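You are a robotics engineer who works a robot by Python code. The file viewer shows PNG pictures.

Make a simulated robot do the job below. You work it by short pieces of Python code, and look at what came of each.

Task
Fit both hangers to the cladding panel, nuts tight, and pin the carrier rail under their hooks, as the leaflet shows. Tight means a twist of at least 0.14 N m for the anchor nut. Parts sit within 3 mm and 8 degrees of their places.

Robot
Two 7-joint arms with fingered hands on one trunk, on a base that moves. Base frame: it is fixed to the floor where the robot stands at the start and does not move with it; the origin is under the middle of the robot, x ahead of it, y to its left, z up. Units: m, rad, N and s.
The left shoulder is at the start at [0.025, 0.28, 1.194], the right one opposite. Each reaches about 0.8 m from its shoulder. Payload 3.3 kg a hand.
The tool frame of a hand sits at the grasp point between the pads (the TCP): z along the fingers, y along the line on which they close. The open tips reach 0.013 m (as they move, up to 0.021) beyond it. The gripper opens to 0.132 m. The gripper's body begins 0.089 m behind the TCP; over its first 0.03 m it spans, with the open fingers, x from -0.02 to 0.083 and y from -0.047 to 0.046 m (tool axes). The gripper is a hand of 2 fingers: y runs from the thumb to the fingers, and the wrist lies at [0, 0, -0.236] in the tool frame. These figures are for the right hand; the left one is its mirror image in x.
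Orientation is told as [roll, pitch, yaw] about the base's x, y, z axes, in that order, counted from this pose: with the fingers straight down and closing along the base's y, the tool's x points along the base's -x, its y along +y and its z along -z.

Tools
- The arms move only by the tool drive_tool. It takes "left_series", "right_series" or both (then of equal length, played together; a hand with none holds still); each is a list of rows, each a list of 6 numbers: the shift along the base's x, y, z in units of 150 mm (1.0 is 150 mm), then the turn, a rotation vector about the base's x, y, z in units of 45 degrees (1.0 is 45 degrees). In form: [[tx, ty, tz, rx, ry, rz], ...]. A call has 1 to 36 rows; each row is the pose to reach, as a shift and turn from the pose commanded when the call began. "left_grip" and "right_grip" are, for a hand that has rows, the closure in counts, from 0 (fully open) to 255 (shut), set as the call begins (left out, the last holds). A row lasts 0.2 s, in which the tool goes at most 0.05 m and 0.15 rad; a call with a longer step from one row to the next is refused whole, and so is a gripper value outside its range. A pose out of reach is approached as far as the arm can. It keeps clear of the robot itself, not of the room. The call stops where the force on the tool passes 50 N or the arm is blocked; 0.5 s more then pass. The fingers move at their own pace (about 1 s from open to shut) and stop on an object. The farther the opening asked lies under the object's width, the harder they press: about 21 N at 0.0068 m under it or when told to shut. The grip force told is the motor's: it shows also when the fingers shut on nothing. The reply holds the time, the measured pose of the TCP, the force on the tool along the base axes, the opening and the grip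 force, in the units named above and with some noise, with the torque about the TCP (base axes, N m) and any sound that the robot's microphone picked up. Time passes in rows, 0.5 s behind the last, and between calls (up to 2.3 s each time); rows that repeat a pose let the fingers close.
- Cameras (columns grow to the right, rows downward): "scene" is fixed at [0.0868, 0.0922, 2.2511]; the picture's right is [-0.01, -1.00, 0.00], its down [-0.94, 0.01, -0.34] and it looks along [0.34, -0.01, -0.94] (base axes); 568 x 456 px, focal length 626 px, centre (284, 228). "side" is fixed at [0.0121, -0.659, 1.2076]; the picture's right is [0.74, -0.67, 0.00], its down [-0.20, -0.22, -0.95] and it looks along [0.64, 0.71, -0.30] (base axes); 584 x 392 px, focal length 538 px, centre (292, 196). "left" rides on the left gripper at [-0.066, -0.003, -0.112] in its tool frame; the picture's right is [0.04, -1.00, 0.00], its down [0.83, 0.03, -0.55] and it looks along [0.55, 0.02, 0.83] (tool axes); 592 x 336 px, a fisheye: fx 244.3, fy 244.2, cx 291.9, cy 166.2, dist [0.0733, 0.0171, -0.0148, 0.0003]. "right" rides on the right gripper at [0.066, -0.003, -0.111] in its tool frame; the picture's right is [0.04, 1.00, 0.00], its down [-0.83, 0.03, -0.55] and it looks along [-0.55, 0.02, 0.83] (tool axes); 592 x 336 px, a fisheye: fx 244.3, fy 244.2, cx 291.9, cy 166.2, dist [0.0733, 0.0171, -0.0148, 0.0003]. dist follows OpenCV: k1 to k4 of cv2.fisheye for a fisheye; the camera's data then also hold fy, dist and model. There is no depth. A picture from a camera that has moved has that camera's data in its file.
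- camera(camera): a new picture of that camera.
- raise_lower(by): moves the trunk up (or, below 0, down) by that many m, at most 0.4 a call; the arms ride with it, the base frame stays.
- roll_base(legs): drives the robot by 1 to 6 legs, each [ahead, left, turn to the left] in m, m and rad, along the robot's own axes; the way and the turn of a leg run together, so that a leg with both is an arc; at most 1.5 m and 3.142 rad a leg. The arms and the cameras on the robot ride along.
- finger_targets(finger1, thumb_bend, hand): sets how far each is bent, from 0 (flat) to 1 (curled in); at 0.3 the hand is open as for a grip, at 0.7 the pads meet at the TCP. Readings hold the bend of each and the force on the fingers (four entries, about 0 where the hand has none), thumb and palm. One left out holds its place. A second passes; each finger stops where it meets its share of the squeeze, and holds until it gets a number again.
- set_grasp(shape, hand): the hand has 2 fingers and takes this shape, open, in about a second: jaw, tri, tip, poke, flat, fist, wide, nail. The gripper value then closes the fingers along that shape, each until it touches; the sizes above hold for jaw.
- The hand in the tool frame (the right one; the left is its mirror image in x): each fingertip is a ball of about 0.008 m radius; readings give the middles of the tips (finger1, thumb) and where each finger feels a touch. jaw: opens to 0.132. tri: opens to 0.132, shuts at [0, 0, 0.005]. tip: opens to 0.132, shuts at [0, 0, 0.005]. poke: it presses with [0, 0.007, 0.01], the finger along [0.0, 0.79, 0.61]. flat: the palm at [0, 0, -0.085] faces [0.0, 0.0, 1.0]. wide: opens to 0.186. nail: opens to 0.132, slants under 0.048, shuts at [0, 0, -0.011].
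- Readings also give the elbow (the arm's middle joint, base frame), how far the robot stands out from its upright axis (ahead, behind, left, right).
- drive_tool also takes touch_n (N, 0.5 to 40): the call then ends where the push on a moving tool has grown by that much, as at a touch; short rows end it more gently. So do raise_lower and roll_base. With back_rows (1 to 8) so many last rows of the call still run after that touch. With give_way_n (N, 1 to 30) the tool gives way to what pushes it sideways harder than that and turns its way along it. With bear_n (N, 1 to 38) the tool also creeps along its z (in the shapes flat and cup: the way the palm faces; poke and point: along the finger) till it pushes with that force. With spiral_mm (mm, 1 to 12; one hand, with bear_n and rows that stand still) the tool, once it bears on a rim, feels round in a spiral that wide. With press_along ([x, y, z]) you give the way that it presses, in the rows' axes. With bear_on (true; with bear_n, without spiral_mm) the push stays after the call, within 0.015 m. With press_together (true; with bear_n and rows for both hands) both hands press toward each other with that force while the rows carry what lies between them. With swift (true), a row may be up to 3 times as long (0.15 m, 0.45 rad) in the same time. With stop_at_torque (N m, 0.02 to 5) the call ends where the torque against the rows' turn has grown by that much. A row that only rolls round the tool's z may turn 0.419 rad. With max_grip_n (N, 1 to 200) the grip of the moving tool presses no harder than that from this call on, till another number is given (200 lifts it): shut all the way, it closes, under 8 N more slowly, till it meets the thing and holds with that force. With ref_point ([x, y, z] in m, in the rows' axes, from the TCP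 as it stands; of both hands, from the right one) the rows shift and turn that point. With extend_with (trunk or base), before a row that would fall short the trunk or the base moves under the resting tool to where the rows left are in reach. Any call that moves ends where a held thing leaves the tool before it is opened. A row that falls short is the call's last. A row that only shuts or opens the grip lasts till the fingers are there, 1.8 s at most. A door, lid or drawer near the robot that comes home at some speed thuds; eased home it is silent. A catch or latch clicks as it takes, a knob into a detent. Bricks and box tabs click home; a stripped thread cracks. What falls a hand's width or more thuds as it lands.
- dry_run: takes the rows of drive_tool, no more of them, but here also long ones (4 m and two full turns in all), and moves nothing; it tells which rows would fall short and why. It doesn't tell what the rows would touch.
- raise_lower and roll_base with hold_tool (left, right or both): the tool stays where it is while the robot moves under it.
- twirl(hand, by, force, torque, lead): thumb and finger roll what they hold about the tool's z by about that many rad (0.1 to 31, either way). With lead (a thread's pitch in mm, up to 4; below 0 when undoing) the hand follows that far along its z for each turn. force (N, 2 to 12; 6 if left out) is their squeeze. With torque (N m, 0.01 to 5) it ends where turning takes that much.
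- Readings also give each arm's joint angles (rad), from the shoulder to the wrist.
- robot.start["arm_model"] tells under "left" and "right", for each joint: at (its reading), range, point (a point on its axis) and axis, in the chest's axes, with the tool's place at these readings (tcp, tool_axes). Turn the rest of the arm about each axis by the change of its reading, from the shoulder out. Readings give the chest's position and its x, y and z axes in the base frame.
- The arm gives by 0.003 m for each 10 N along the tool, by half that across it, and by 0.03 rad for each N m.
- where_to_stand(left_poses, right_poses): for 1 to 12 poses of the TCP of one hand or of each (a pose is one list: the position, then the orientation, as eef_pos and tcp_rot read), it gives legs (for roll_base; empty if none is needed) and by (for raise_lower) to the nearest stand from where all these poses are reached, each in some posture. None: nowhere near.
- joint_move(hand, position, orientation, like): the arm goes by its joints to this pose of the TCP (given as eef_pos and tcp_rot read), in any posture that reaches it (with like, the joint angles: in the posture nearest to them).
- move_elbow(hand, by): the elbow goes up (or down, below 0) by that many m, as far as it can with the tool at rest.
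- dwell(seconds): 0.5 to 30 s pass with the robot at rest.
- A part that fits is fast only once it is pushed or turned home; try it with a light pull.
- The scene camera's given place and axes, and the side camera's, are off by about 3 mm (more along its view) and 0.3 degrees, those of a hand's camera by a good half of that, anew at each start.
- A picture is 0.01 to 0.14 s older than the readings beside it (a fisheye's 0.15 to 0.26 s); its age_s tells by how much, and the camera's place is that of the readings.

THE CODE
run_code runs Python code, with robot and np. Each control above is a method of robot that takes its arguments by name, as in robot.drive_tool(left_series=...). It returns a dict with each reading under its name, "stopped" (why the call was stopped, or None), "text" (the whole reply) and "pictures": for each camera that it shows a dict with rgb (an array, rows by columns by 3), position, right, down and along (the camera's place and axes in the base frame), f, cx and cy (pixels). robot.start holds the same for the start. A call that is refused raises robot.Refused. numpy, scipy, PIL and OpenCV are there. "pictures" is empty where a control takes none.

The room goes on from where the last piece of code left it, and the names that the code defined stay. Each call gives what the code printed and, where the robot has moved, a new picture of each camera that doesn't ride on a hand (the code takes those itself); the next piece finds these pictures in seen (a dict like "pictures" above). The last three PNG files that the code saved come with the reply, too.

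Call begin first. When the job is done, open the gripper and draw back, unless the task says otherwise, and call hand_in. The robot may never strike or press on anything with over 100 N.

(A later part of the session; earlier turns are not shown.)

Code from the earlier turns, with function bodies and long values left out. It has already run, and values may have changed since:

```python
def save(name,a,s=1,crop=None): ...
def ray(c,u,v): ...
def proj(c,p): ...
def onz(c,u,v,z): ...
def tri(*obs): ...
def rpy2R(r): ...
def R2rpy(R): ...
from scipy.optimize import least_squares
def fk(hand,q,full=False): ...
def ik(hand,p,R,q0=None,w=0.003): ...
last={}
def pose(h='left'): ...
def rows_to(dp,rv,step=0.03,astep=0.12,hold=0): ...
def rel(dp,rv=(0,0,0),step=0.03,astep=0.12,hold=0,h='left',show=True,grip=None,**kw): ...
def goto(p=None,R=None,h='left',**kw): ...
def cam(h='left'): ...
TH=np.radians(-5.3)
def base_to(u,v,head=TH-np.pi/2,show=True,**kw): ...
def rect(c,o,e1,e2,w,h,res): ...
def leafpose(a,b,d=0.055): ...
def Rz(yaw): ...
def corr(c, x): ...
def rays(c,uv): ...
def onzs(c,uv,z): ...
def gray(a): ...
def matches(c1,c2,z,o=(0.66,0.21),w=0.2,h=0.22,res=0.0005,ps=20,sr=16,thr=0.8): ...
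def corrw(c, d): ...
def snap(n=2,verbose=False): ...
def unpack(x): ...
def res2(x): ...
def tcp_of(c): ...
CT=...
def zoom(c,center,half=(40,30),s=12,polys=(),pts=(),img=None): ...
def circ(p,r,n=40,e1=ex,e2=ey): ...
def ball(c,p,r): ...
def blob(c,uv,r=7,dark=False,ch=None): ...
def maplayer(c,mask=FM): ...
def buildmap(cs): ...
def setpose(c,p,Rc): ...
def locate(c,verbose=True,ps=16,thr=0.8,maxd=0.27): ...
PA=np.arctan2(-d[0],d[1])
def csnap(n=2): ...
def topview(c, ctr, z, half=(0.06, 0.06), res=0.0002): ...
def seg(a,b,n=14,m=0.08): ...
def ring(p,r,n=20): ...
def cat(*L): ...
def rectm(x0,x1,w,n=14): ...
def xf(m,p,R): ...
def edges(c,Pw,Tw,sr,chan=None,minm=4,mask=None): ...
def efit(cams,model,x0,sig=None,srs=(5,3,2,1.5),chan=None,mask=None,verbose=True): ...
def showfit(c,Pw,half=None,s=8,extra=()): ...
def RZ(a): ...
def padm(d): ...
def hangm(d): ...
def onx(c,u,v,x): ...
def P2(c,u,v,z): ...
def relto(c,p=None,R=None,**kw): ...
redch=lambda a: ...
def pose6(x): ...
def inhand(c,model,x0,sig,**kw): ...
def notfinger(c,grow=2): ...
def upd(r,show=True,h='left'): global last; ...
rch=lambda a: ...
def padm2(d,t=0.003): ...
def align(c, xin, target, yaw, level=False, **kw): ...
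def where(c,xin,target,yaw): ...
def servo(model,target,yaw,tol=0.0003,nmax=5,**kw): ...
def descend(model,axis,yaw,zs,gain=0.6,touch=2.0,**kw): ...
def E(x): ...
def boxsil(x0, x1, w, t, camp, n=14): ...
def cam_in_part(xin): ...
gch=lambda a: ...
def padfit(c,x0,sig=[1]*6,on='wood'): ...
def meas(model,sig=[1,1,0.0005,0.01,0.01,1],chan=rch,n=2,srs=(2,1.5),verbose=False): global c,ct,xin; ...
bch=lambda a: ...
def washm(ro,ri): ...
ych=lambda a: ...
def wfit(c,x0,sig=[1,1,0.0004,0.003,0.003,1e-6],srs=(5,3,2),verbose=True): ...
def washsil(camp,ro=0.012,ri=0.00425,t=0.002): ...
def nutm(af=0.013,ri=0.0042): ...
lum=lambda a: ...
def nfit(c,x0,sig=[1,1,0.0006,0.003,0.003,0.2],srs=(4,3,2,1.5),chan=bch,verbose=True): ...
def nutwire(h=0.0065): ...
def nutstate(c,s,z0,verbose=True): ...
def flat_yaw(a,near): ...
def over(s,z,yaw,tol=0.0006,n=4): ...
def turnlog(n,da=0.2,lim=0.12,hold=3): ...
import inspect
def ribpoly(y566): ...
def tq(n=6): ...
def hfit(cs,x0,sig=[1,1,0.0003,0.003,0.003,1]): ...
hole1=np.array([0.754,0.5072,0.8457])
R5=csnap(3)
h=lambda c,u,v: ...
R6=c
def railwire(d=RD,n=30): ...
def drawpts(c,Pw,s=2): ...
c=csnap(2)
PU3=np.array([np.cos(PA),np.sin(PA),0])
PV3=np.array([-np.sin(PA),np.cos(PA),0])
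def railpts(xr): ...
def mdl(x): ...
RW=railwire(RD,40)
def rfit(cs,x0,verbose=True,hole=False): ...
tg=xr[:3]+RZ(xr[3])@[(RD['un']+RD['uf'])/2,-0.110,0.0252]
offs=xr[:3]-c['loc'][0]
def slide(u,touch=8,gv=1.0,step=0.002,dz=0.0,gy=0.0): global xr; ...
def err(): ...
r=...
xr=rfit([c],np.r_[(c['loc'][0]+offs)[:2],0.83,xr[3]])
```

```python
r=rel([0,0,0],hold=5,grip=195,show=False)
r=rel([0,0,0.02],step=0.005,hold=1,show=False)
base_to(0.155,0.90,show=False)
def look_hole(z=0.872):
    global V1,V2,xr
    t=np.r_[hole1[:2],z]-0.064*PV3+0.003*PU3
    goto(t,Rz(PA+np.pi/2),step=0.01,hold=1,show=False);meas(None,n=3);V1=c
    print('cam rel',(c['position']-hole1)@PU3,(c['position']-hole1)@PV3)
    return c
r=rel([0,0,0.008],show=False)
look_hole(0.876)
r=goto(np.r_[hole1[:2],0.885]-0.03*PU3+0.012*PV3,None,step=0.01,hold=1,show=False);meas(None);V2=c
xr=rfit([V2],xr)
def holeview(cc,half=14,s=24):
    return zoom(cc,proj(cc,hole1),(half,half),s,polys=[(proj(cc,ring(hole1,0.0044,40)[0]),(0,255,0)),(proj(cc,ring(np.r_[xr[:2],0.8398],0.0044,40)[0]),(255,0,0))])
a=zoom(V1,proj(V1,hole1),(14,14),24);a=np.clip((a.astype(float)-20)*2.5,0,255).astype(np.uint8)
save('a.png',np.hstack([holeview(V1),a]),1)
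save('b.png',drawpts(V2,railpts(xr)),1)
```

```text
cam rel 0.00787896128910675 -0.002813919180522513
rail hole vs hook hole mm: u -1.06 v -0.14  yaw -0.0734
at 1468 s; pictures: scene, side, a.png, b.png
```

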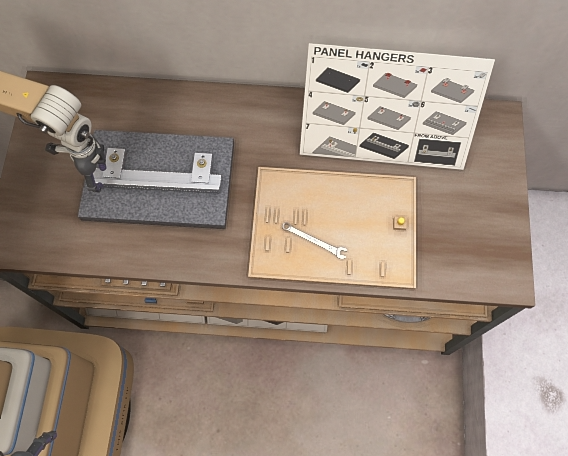

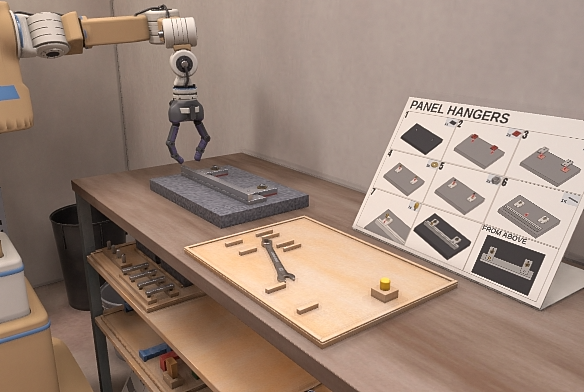

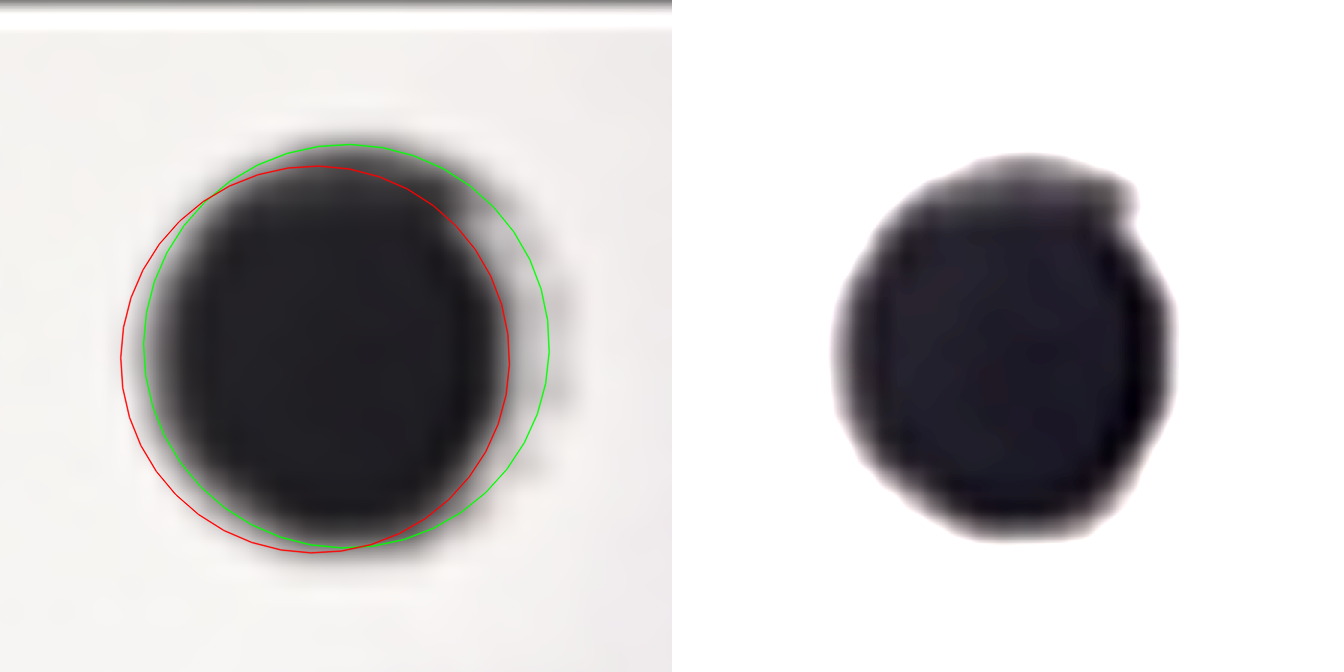

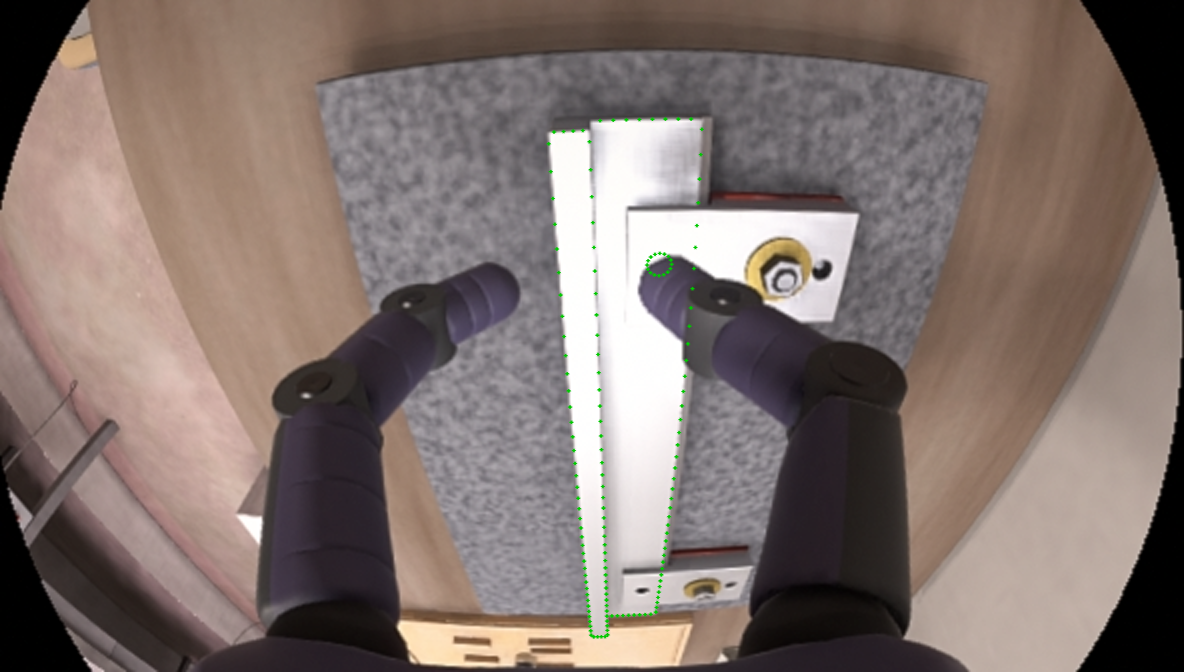

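```python
tg=np.r_[hole1[:2],0.856]-0.0245*PU3-0.047*PV3
r=relto(c,tg+[0,0,0.028],Rz(PA+np.pi/2),step=0.01,hold=1,show=False);meas(None)
r=relto(c,tg+[0,0,0.008],Rz(PA+np.pi/2),step=0.005,hold=1,show=False);meas(None)
r=relto(c,tg,Rz(PA+np.pi/2),step=0.002,hold=1,touch_n=3);meas(None)
def rfit_u(cs,x0):
    M=(RW[0][:-16],RW[1][:-16]);v0=(x0[:3]-hole1)@PV3
    x=efit(cs,lambda x:xf(M,np.r_[hole1[:2],0.83]+x[0]*PU3+x[1]*PV3,RZ(x[2])),[(x0[:3]-hole1)@PU3,v0,x0[3]],sig=[1,0.0001,1],srs=(3,2,1.5),chan=rch,mask=notfinger(cs[0]),verbose=False)
    print('rail u %.2f v %.2f yaw %.4f | tcp u %.2f'%(x[0]*1000,x[1]*1000,x[2],(cs[0]['loc'][0]-hole1)@PU3*1000),last['left_mean force'])
    return np.r_[np.r_[hole1[:2],0.83]+x[0]*PU3+x[1]*PV3,x[2]]
xr=rfit_u([c],xr)
print(last['left_fingertips'])
save('a.png',drawpts(c,railpts(xr)),1)
```

```text
t 1474.1 p [0.7252, 0.4635, 0.8559] rot [0.0, -0.008, 1.49] F [-1.2, -0.3, 1.2] T [0.0, -0.02, -0.03] w 0.032 g 0.0
rail u -0.93 v -0.17 yaw -0.0744 | tcp u -24.89 [-0.4, 0.27, 0.03]
[[-0.0003, 0.0225, 0.0049], [-0.0007, -0.0233, 0.0038]]
at 1475 s; pictures: scene, side, a.png
```

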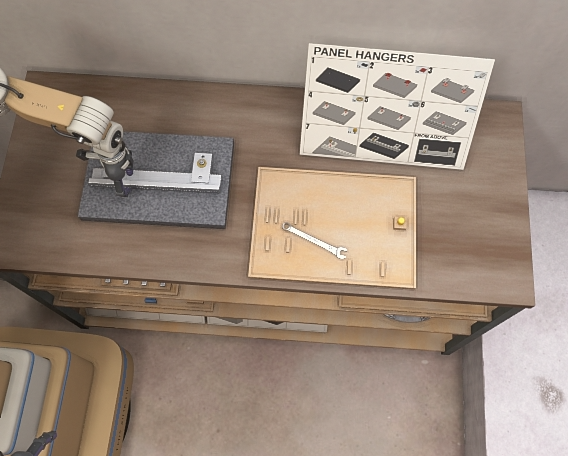

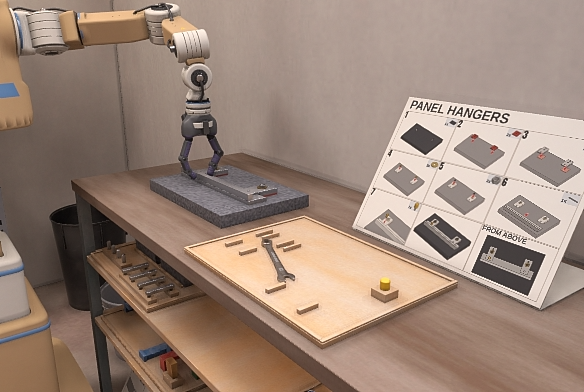

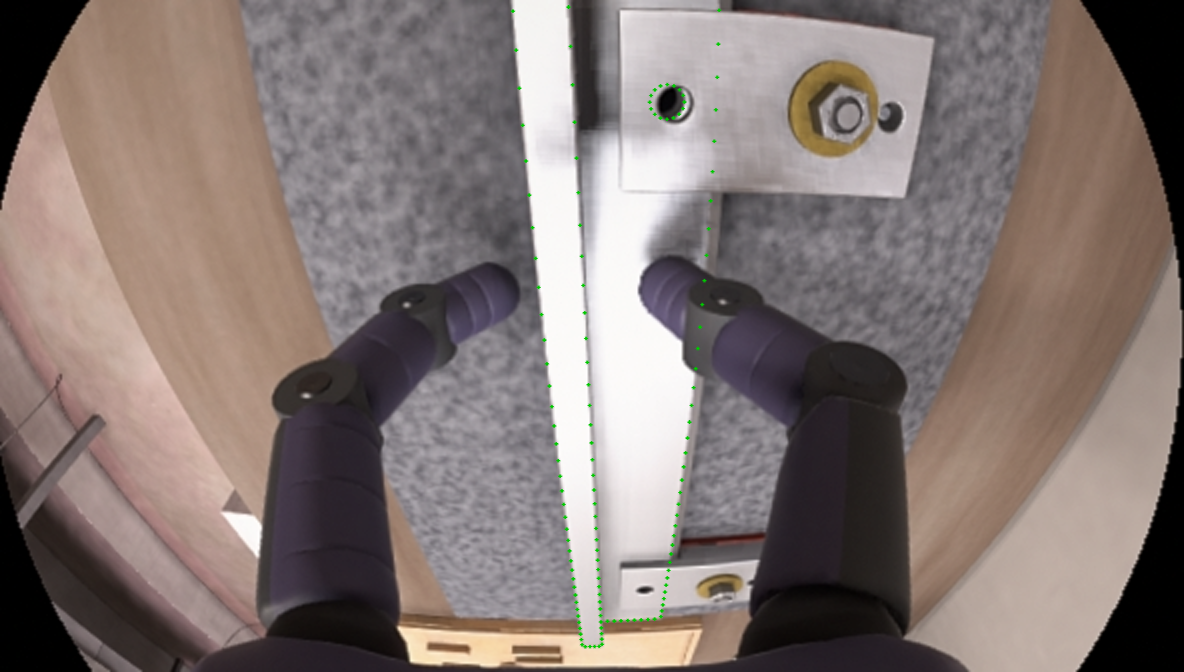

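```python
r=rel(0.003*PU3,step=0.001,hold=1,show=False);meas(None);xr=rfit_u([c],xr)
for k in range(14):
    if (xr[:3]-hole1)@PU3>-0.00025: break
    r=rel(0.0005*PU3,step=0.001,hold=1,show=False);meas(None);xr=rfit_u([c],xr)
save('a.png',holeview(c,18,18),1)
```

```text
rail u -0.90 v -0.22 yaw -0.0745 | tcp u -21.43 [-0.09, 0.01, 0.11]
rail u -0.94 v -0.24 yaw -0.0744 | tcp u -20.93 [-0.29, 0.48, 0.02]
rail u -0.92 v -0.26 yaw -0.0745 | tcp u -20.93 [0.08, 0.0, -0.27]
rail u -0.89 v -0.27 yaw -0.0745 | tcp u -19.96 [0.02, 0.0, -0.42]
rail u -0.91 v -0.27 yaw -0.0744 | tcp u -20.03 [-0.23, -0.1, 0.01]
rail u -0.89 v -0.29 yaw -0.0745 | tcp u -19.09 [-0.35, 0.1, -0.18]
rail u -0.89 v -0.32 yaw -0.0745 | tcp u -19.10 [-0.08, 0.37, 0.16]
rail u -0.89 v -0.35 yaw -0.0744 | tcp u -18.24 [-0.69, 0.12, 0.24]
rail u 0.25 v -0.34 yaw -0.0781 | tcp u -16.94 [-1.86, -0.35, 0.06]
at 1490 s; pictures: scene, side, a.png
```

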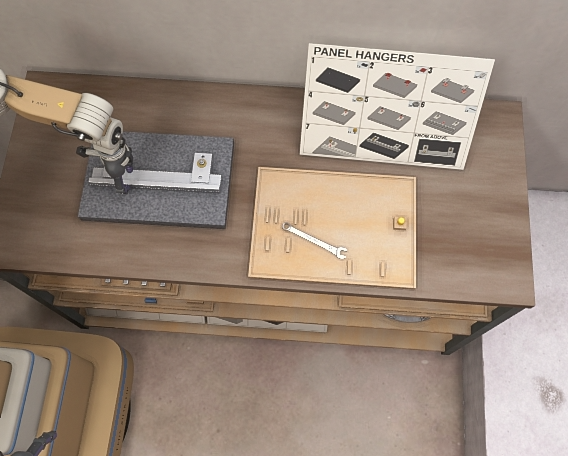

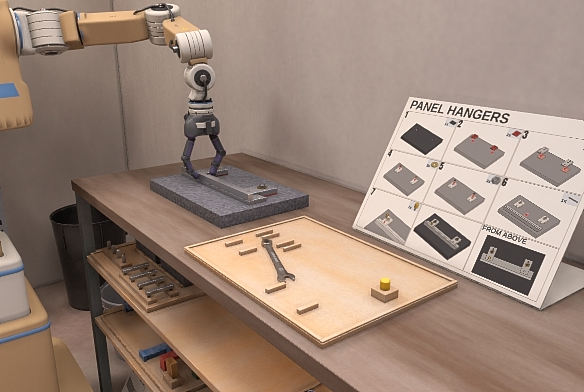

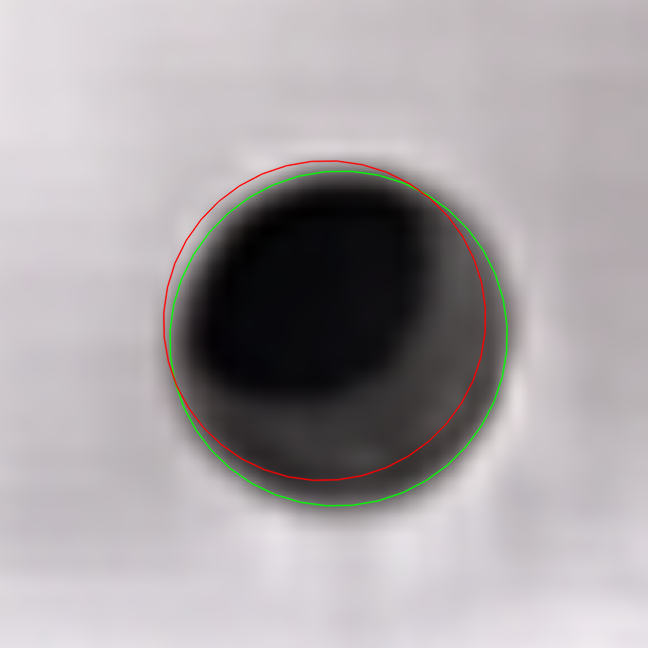

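```python
r=rel(-0.005*PU3,step=0.002,hold=1,show=False)
r=rel([0,0,0.024],step=0.006,hold=1,show=False)
t=np.r_[hole1[:2],0.876]-0.061*PV3-0.003*PU3
goto(t,Rz(PA+np.pi/2),step=0.01,hold=1,show=False);meas(None,n=3);V1=c
print('cam rel',(c['position']-hole1)@PU3,(c['position']-hole1)@PV3)
r=goto(np.r_[hole1[:2],0.885]-0.03*PU3+0.012*PV3,None,step=0.01,hold=1,show=False);meas(None);V2=c
xr=rfit([V2],xr)
a=zoom(V1,proj(V1,hole1),(14,14),24);a=np.clip((a.astype(float)-10)*2.5,0,255).astype(np.uint8)
save('a.png',np.hstack([holeview(V1),a]),1)
save('b.png',drawpts(V2,railpts(xr)),1)
```

```text
cam rel 0.0014598673222141472 0.0002690698944860644
rail hole vs hook hole mm: u 0.39 v -0.05  yaw -0.0781
at 1497 s; pictures: scene, side, a.png, b.png
```

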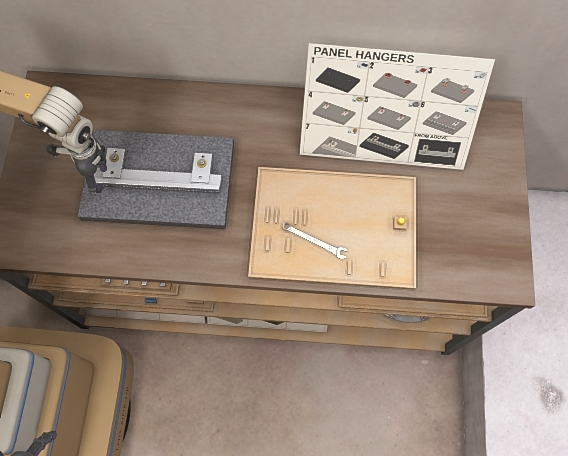

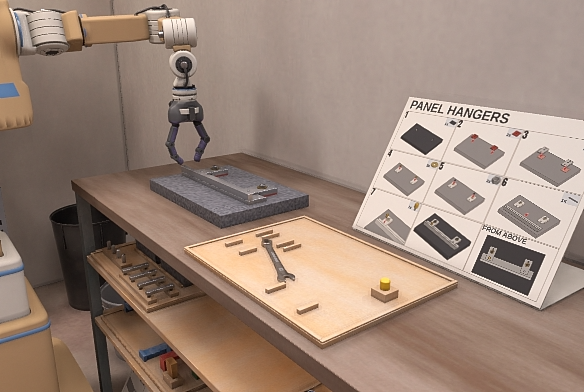

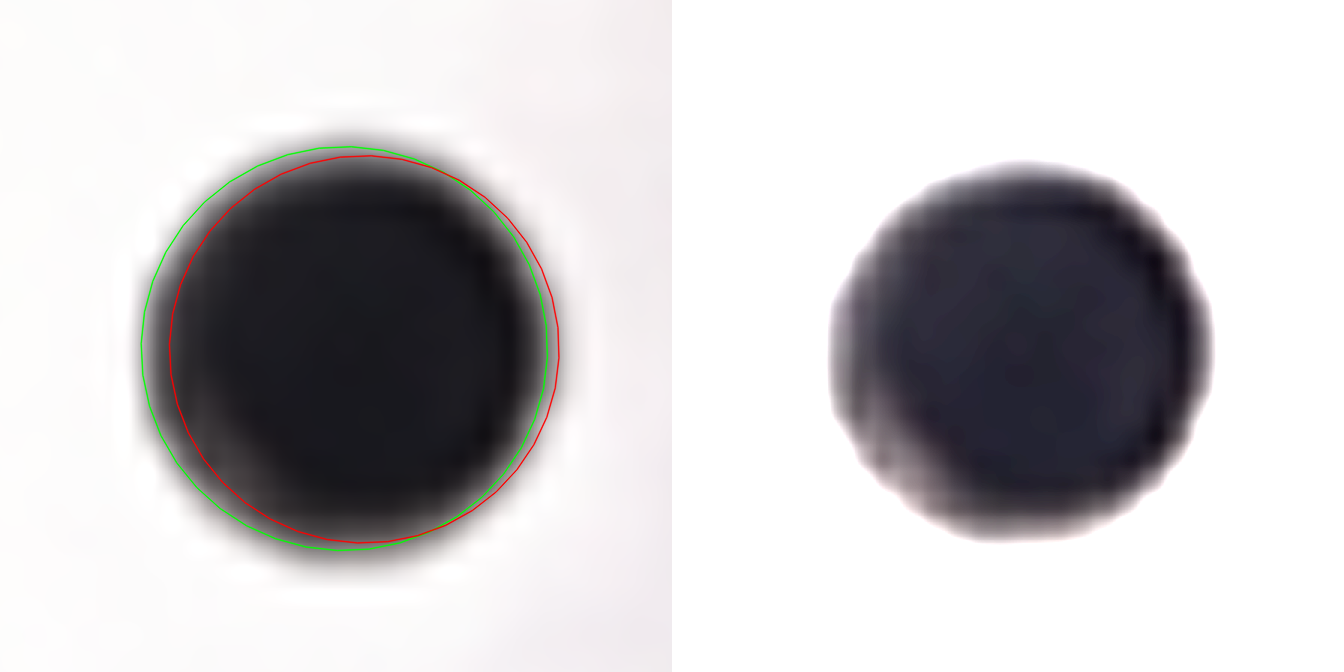

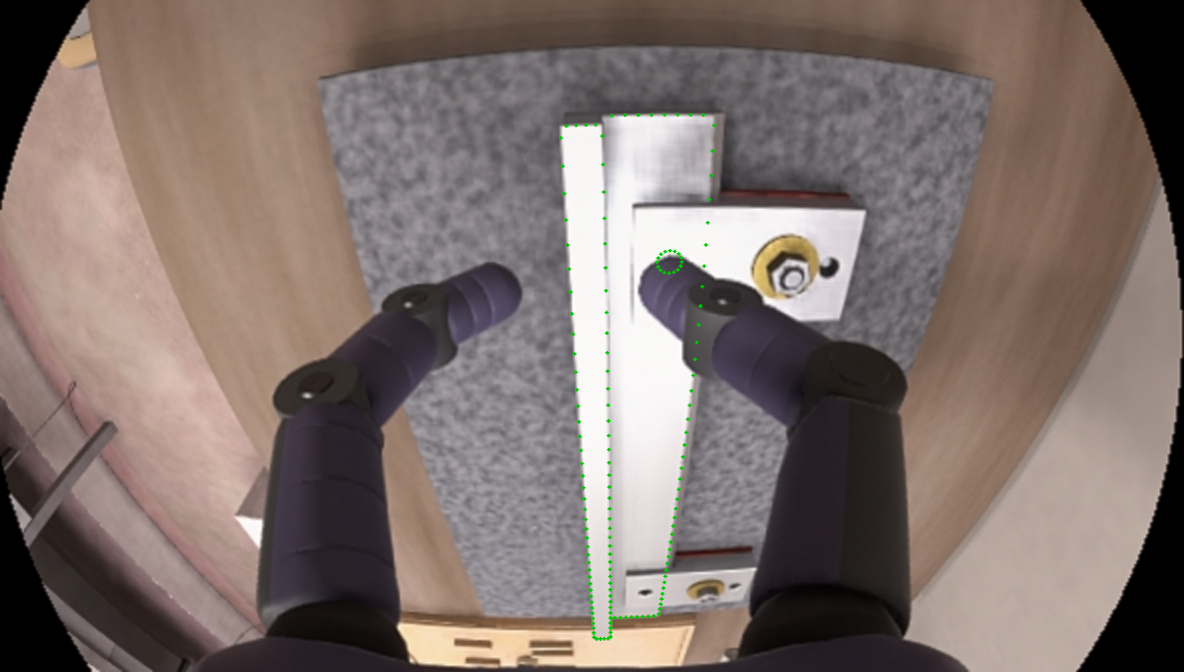

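```python
r=goto([0.69,0.48,0.895],None,step=0.012,hold=1,show=False)
base_to(0.155,0.25)
r=goto([0.619,-0.165,0.875],Rz(TH+np.pi/2),step=0.012,hold=1)
P1=csnap(3)
r=goto([0.60,-0.203,0.875],Rz(TH+np.pi),step=0.012,hold=1)
P2_=csnap(3)
save('a.png',P1['rgb'],2);save('b.png',P2_['rgb'],2)
```

```text
t 1504.1 p [0.6338, -0.1498, 0.8957] rot [-0.001, -0.003, 1.497] F [0.6, -0.4, -0.2] T [0.02, -0.04, -0.03] w 0.0317 g 0.0
base u,v,head 0.1539830563573033 0.260637810677698 -1.67
t 1505.7 p [0.6174, -0.167, 0.8744] rot [0.001, 0.002, 1.478] F [-0.3, -0.3, 0.1] T [0.05, 0.0, 0.02] w 0.0317 g 0.1
t 1509.9 p [0.6019, -0.201, 0.8743] rot [-0.004, -0.003, 3.047] F [0.2, -0.6, -0.7] T [0.0, 0.0, -0.01] w 0.0318 g 0.0
at 1511 s; pictures: scene, side, a.png, b.png
```

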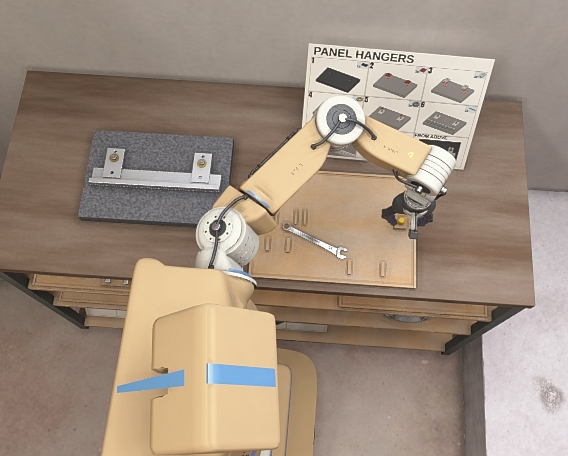

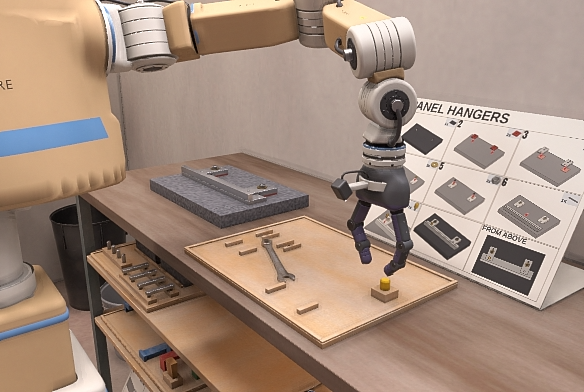

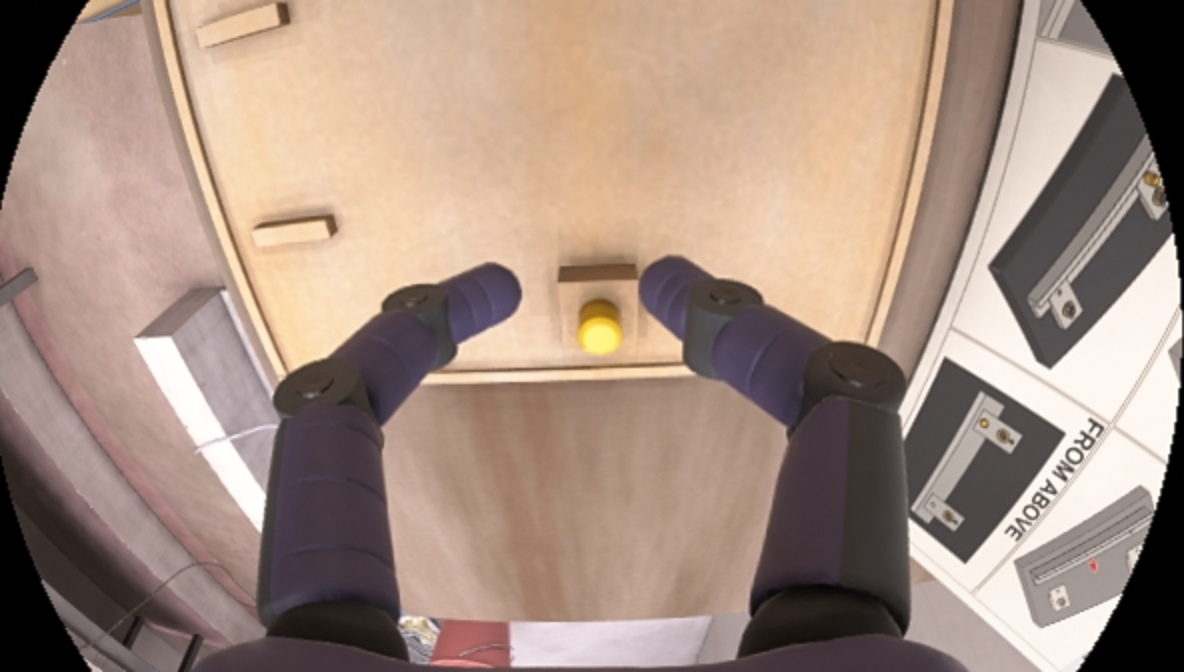

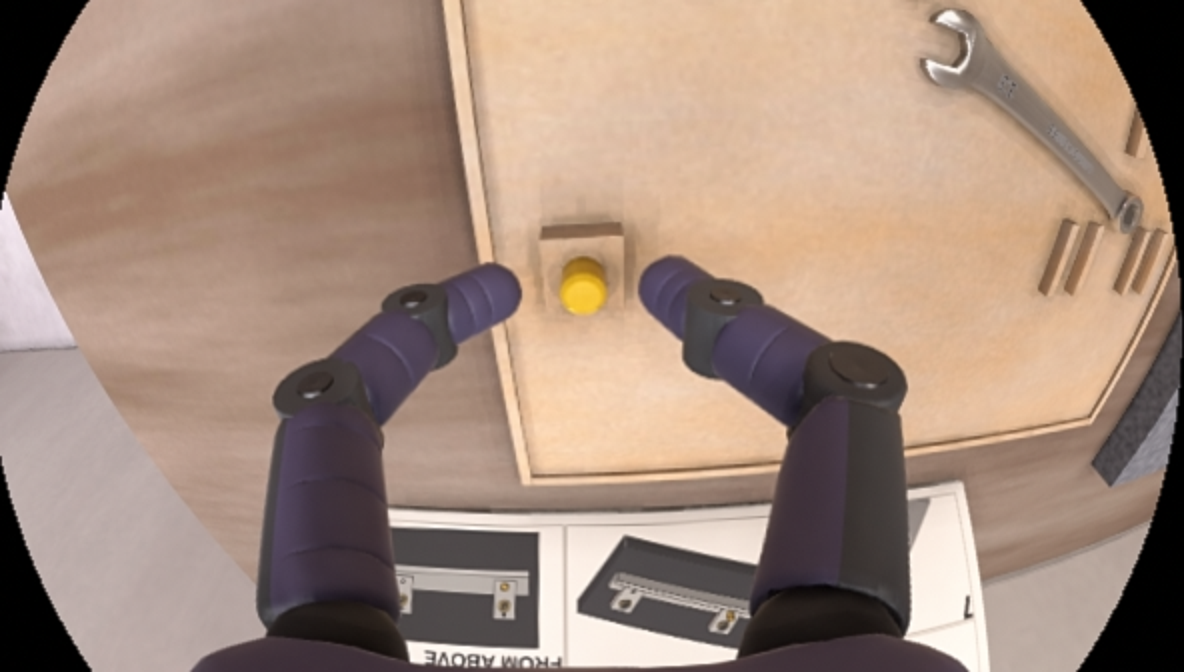

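```python
print('top',tri(h(P1,600,335),h(P2_,583,293),h(R5,446,96),h(R6,467,537)))
print('block top corners',tri(h(P1,559,282),h(P2_,623,235),h(R5,500,41)))
save('a.png',np.hstack([zoom(P1,(300,160),(25,25),12),zoom(P2_,(292,140),(25,25),12)]),1)
save('b.png',np.hstack([zoom(R6,(234,260),(25,25),12),zoom(R5,(226,48),(25,25),12)]),1)
sd=seen['side']
save('c.png',np.hstack([zoom(sd,(384,289),(25,25),12),zoom(R6,(499,201),(25,25),12)]),1)
```

```text
top (array([ 0.6197, -0.2024,  0.8363]), [0.0013, 0.0003, 0.0011, 0.0003])
block top corners (array([ 0.6067, -0.1862,  0.8211]), [0.0014, 0.0004, 0.001])
at 1511 s; pictures: a.png, b.png, c.png
```

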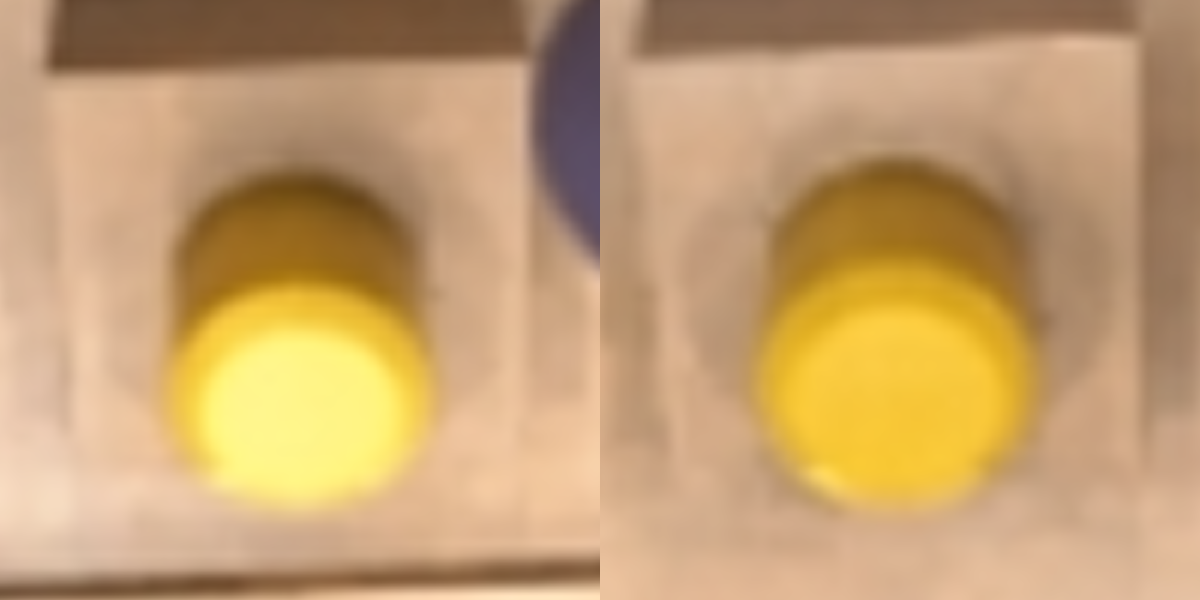

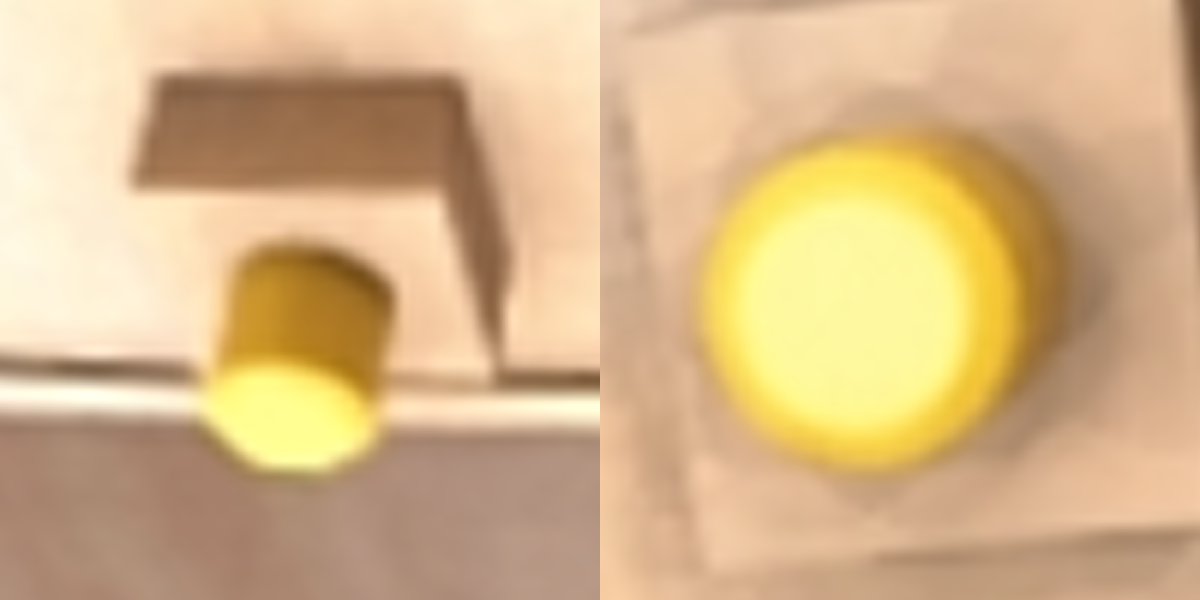

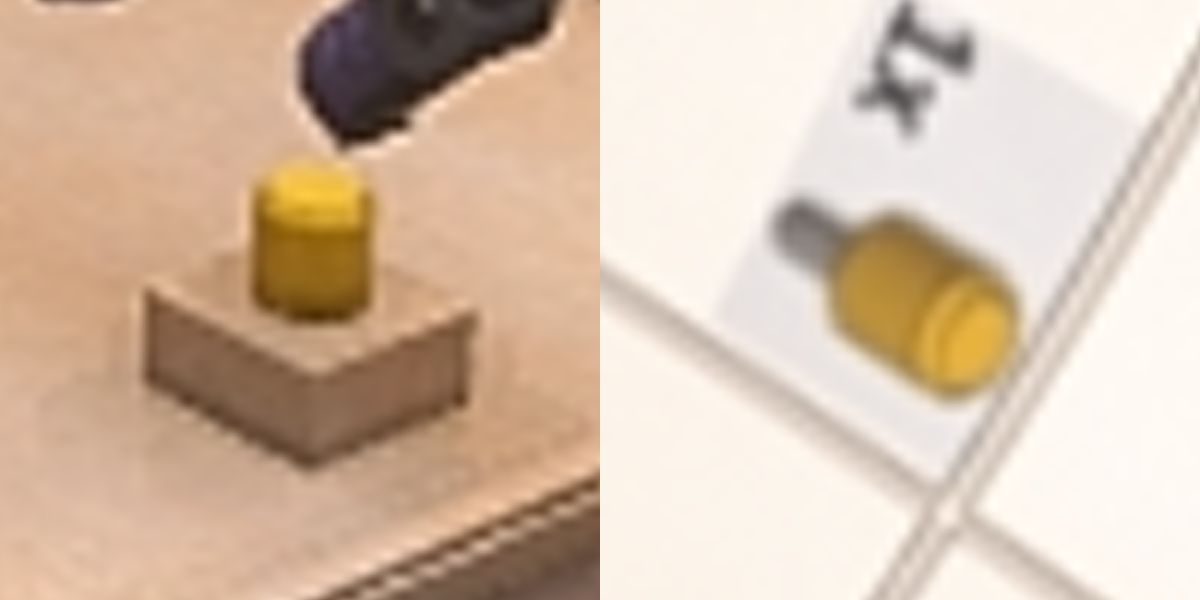

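```python
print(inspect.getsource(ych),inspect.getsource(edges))
def pinsil(camp,r=0.0075,hh=0.0135,rt=0.0057,ht=0.0153,bottom=True):
    # part frame: origin at the head's underside, z up; camp = camera in the part frame
    a0=np.arctan2(camp[1],camp[0]);L=[]
    def arc(rr,z,a1,a2,n):
        a=np.linspace(a1,a2,n);return np.c_[rr*np.cos(a),rr*np.sin(a),0*a+z],np.c_[-np.sin(a),np.cos(a),0*a]
    if bottom: L.append(arc(r,0,a0-1.3,a0+1.3,12))
    L.append(arc(r,hh,a0-1.2,a0+1.2,12))
    L.append(arc(r,hh,a0+1.5,a0+2.1,4));L.append(arc(r,hh,a0-2.1,a0-1.5,4))
    L.append(arc(rt,ht,a0-1.5,a0+1.5,12))
    L.append(arc(rt+0.0002,ht,a0+2.6,a0+3.68,6))
    return cat(*L)
def fitpin(cs,x0,sig):
    out=[]
    x=np.array(x0,float)
    for sr in (3,2,1.5):
        Ms=lambda x,c:xf(pinsil(c['position']-x[:3],*x[3:]),x[:3],np.eye(3))
        E=[edges(c,*Ms(x,c),sr,None) for c in cs]
        f=lambda x:np.concatenate([(((proj(c,Ms(x,c)[0])-e)*nn).sum(1)*ok)/0.3 for c,(e,nn,ok) in zip(cs,E)]+[(x-x0)/sig])
        x=least_squares(f,x,loss='soft_l1',x_scale=0.001).x
    return x
xp=fitpin([P1,P2_,R6],np.array([0.6197,-0.2024,0.8211,0.0075,0.0135,0.0057,0.0153]),np.array([1,1,0.002,0.001,0.002,0.001,0.002]));print(xp)
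save('a.png',np.hstack([showfit(cc,pinsil(cc['position']-xp[:3],*xp[3:])[0]+xp[:3],half=(20,20),s=10) for cc in (P1,P2_,R6)]),1)
```

```text
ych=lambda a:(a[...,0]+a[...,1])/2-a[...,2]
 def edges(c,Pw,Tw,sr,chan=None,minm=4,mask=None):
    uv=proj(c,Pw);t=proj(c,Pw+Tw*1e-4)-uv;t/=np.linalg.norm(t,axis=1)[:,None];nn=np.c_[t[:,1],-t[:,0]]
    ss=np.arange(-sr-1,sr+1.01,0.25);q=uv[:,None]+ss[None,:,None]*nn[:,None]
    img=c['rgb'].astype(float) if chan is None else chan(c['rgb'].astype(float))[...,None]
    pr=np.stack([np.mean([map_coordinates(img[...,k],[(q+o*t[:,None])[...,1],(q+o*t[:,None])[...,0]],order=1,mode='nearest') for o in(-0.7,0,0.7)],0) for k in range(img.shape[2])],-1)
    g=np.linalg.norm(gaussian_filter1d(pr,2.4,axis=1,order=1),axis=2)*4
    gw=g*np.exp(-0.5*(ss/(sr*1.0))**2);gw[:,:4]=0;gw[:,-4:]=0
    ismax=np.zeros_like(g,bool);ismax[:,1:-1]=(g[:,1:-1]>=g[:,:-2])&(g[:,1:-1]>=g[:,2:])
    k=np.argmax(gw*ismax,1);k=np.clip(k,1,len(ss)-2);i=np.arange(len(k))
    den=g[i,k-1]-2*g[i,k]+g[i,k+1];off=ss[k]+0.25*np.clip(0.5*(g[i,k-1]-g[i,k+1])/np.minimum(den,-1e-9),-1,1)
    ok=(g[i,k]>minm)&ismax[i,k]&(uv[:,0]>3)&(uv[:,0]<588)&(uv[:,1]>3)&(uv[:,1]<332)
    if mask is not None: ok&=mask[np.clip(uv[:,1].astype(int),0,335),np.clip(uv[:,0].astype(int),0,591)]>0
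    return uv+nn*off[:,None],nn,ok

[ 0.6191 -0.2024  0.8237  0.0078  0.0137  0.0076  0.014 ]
at 1511 s; pictures: a.png
```

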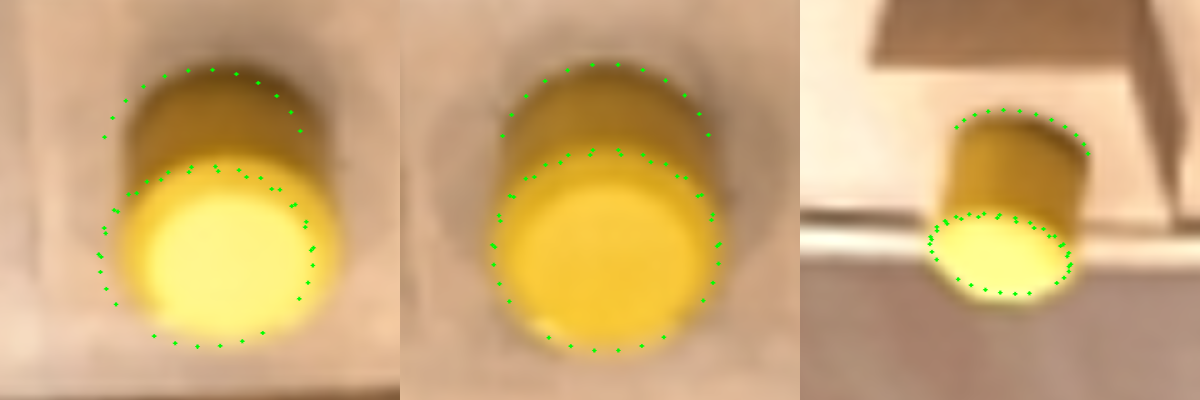

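```python
def pinsil(camp,r=0.0077,hh=0.0137,rt=0.0058,ht=0.0155,bottom=True):
    a0=np.arctan2(camp[1],camp[0]);L=[]
    def arc(rr,z,a1,a2,n):
        a=np.linspace(a1,a2,n);return np.c_[rr*np.cos(a),rr*np.sin(a),0*a+z],np.c_[-np.sin(a),np.cos(a),0*a]
    if bottom: L.append(arc(r,0,a0-1.3,a0+1.3,12))
    L.append(arc(r,hh,a0-1.1,a0+1.1,10))
    L.append(arc(r,hh,a0+1.5,a0+2.2,5));L.append(arc(r,hh,a0-2.2,a0-1.5,5))
    L.append(arc(r-0.0008,hh+0.001,a0+2.6,a0+3.68,8))
    return cat(*L)
def pinin(c,x0,sig=[1,1,1,1e-5,1e-5,1e-5],srs=(3,2,1.5),verbose=False,chan=None):
    ct={**CT,'rgb':c['rgb']}
    def m(x):
        pp,Rp=pose6(x);return xf(pinsil(Rp.T@(CT['position']-pp)),pp,Rp)
    x=efit([ct],m,x0,sig=sig,srs=srs,chan=chan,mask=notfinger(c),verbose=verbose)
    return x,ct,m(x)[0]
pinp=np.array([0.6194,-0.2024,0.8225])
YP=TH+np.pi
r=relto(P2_,np.r_[pinp[:2],0.856],Rz(YP),step=0.006,hold=1,show=False)
outs=[]
for z in (0.856,0.841):
    if z<0.85: r=relto(c,np.r_[pinp[:2],z],Rz(YP),step=0.004,hold=1,show=False)
    c=csnap(3);p0,Rc=tcp_of(c)
    x0=np.r_[Rc.T@(pinp-p0),0,0,0]
    x,ct,Pp=pinin(c,x0,sig=[1,1,0.0001,1e-5,1e-5,1e-5],srs=(4,3,2,1.5));xfree,_,_=pinin(c,x)
    pinp[:2]=(p0+Rc@x[:3])[:2];print(p0,x[:3],xfree[:3],pinp,p0+Rc@xfree[:3])
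    outs.append(showfit(ct,Pp,half=(40,30),s=8))
save('a.png',np.hstack(outs),1)
```

```text
[ 0.6188 -0.2025  0.8552] [0.0007 0.0003 0.0327] [0.0002 0.0003 0.0316] [ 0.6196 -0.2029  0.8225] [ 0.6191 -0.2028  0.8237]
[ 0.6221 -0.2036  0.8418] [-0.0004 -0.0006  0.0193] [-0.0021 -0.0007  0.0154] [ 0.6217 -0.203   0.8225] [ 0.62   -0.2027  0.8264]
at 1515 s; pictures: scene, side, a.png
```

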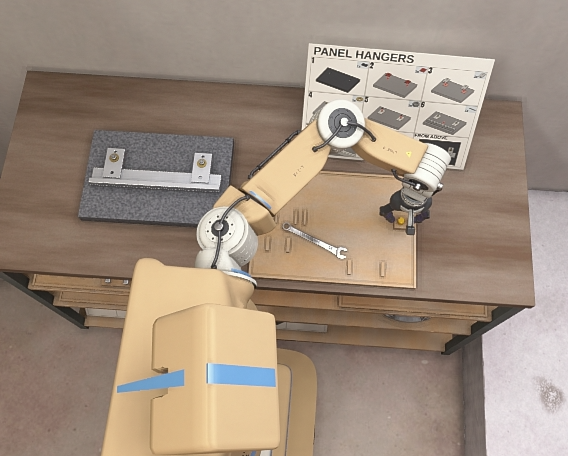

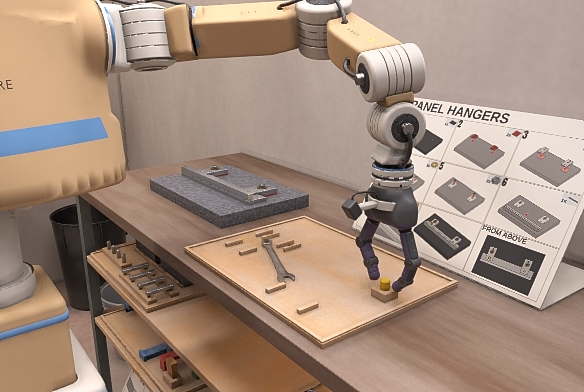

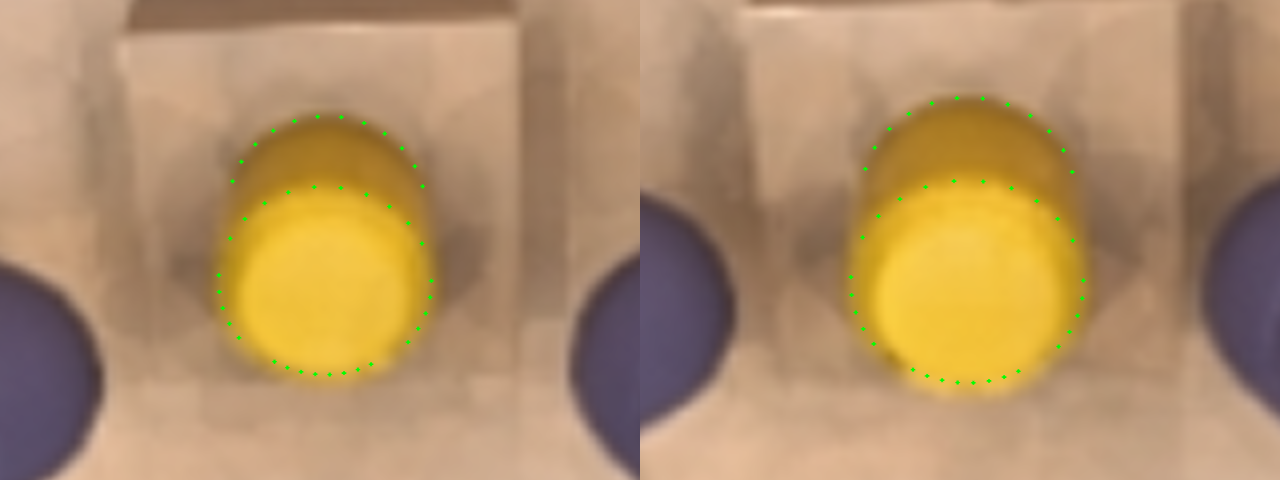

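```python
Pa=c
r=rel([0,0,0],[0,0,-np.pi/2],astep=0.12,hold=1)
Pb=csnap(3)
r=rel([0,0,0],[0,0,np.pi/2],astep=0.12,hold=1)
Pc=csnap(3)
for cc in (Pa,Pb,Pc): print(tcp_of(cc)[0],cc['tcp'][0])
def pinw(cs,x0,sig):
    x=np.array(x0,float)
    for sr in (4,3,2,1.5):
        def Ms(x,c): return xf(pinsil(c['position']-x[:3],*x[3:]),x[:3],np.eye(3))
        E=[edges(c,*Ms(x,c),sr,None,mask=notfinger(c)) for c in cs]
        f=lambda x:np.concatenate([(((proj(c,Ms(x,c)[0])-e)*nn).sum(1)*ok)/0.3 for c,(e,nn,ok) in zip(cs,E)]+[(x-x0)/sig])
        x=least_squares(f,x,loss='soft_l1',x_scale=0.001).x
    return x
for cs in ([Pa,Pb],[Pb,Pc],[Pa,Pb,Pc]):
    xp=pinw(cs,np.array([0.6205,-0.2028,0.8235,0.0078,0.0137]),np.array([1,1,1,0.001,0.002]));print(xp)
save('a.png',np.hstack([showfit(cc,pinsil(cc['position']-xp[:3],*xp[3:])[0]+xp[:3],half=(24,24),s=9) for cc in (Pa,Pb,Pc)]),1)
```

```text
t 1518.5 p [0.6224, -0.2031, 0.842] rot [0.004, -0.003, 1.478] F [-0.3, -0.1, 0.0] T [0.01, -0.01, 0.0] w 0.0318 g 0.0
t 1522.7 p [0.6224, -0.2034, 0.842] rot [0.001, -0.006, 3.051] F [0.3, -0.9, -0.1] T [-0.03, -0.03, -0.01] w 0.0318 g 0.1
[ 0.6221 -0.2036  0.8418] [ 0.6222 -0.2032  0.8416]
[ 0.6218 -0.203   0.8414] [ 0.6225 -0.203   0.8419]
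[ 0.6214 -0.2019  0.8407] [ 0.622  -0.2038  0.8409]
[ 0.6211 -0.2026  0.8238  0.0079  0.014 ]
[ 0.6202 -0.2023  0.8216  0.0074  0.0149]
[ 0.6209 -0.2027  0.823   0.0078  0.0146]
at 1524 s; pictures: scene, side, a.png
```

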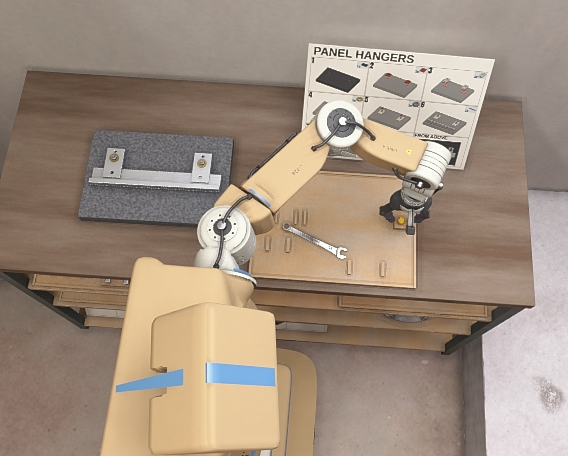

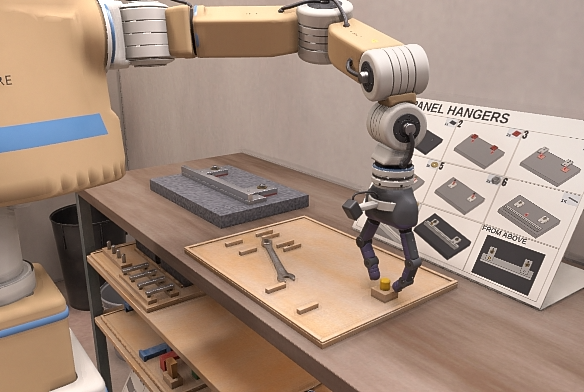

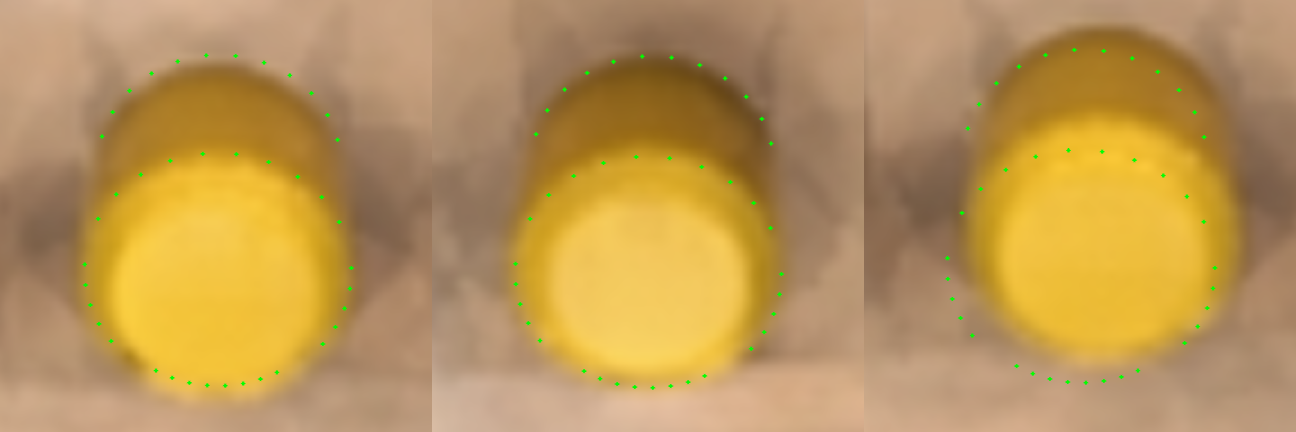

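```python
for d in (0.016,0.0175,0.019):
    res=[]
    for cc in (Pa,Pb,Pc):
        x,ct,Pp=pinin(cc,np.array([-0.001+(d-0.018)*0.5,-0.0004,d,0,0,0]),sig=[1,1,1e-5,1e-5,1e-5,1e-5],srs=(4,3,2,1.5))
        res.append((tcp_of(cc)[1]@x[:3])[:2]*1000)
    print(d,np.round(res,2).tolist())
save('a.png',np.hstack([zoom(cc,(292,140),(45,35),5) for cc in (Pa,Pb,Pc)]),1)
```

```text
0.016 [[-1.86, 0.86], [-0.77, 1.41], [-2.6, 0.78]]
0.0175 [[-1.22, 0.76], [-0.92, 0.75], [-1.96, 0.68]]
0.019 [[-0.57, 0.66], [-1.08, 0.12], [-1.33, 0.59]]
at 1524 s; pictures: a.png
```

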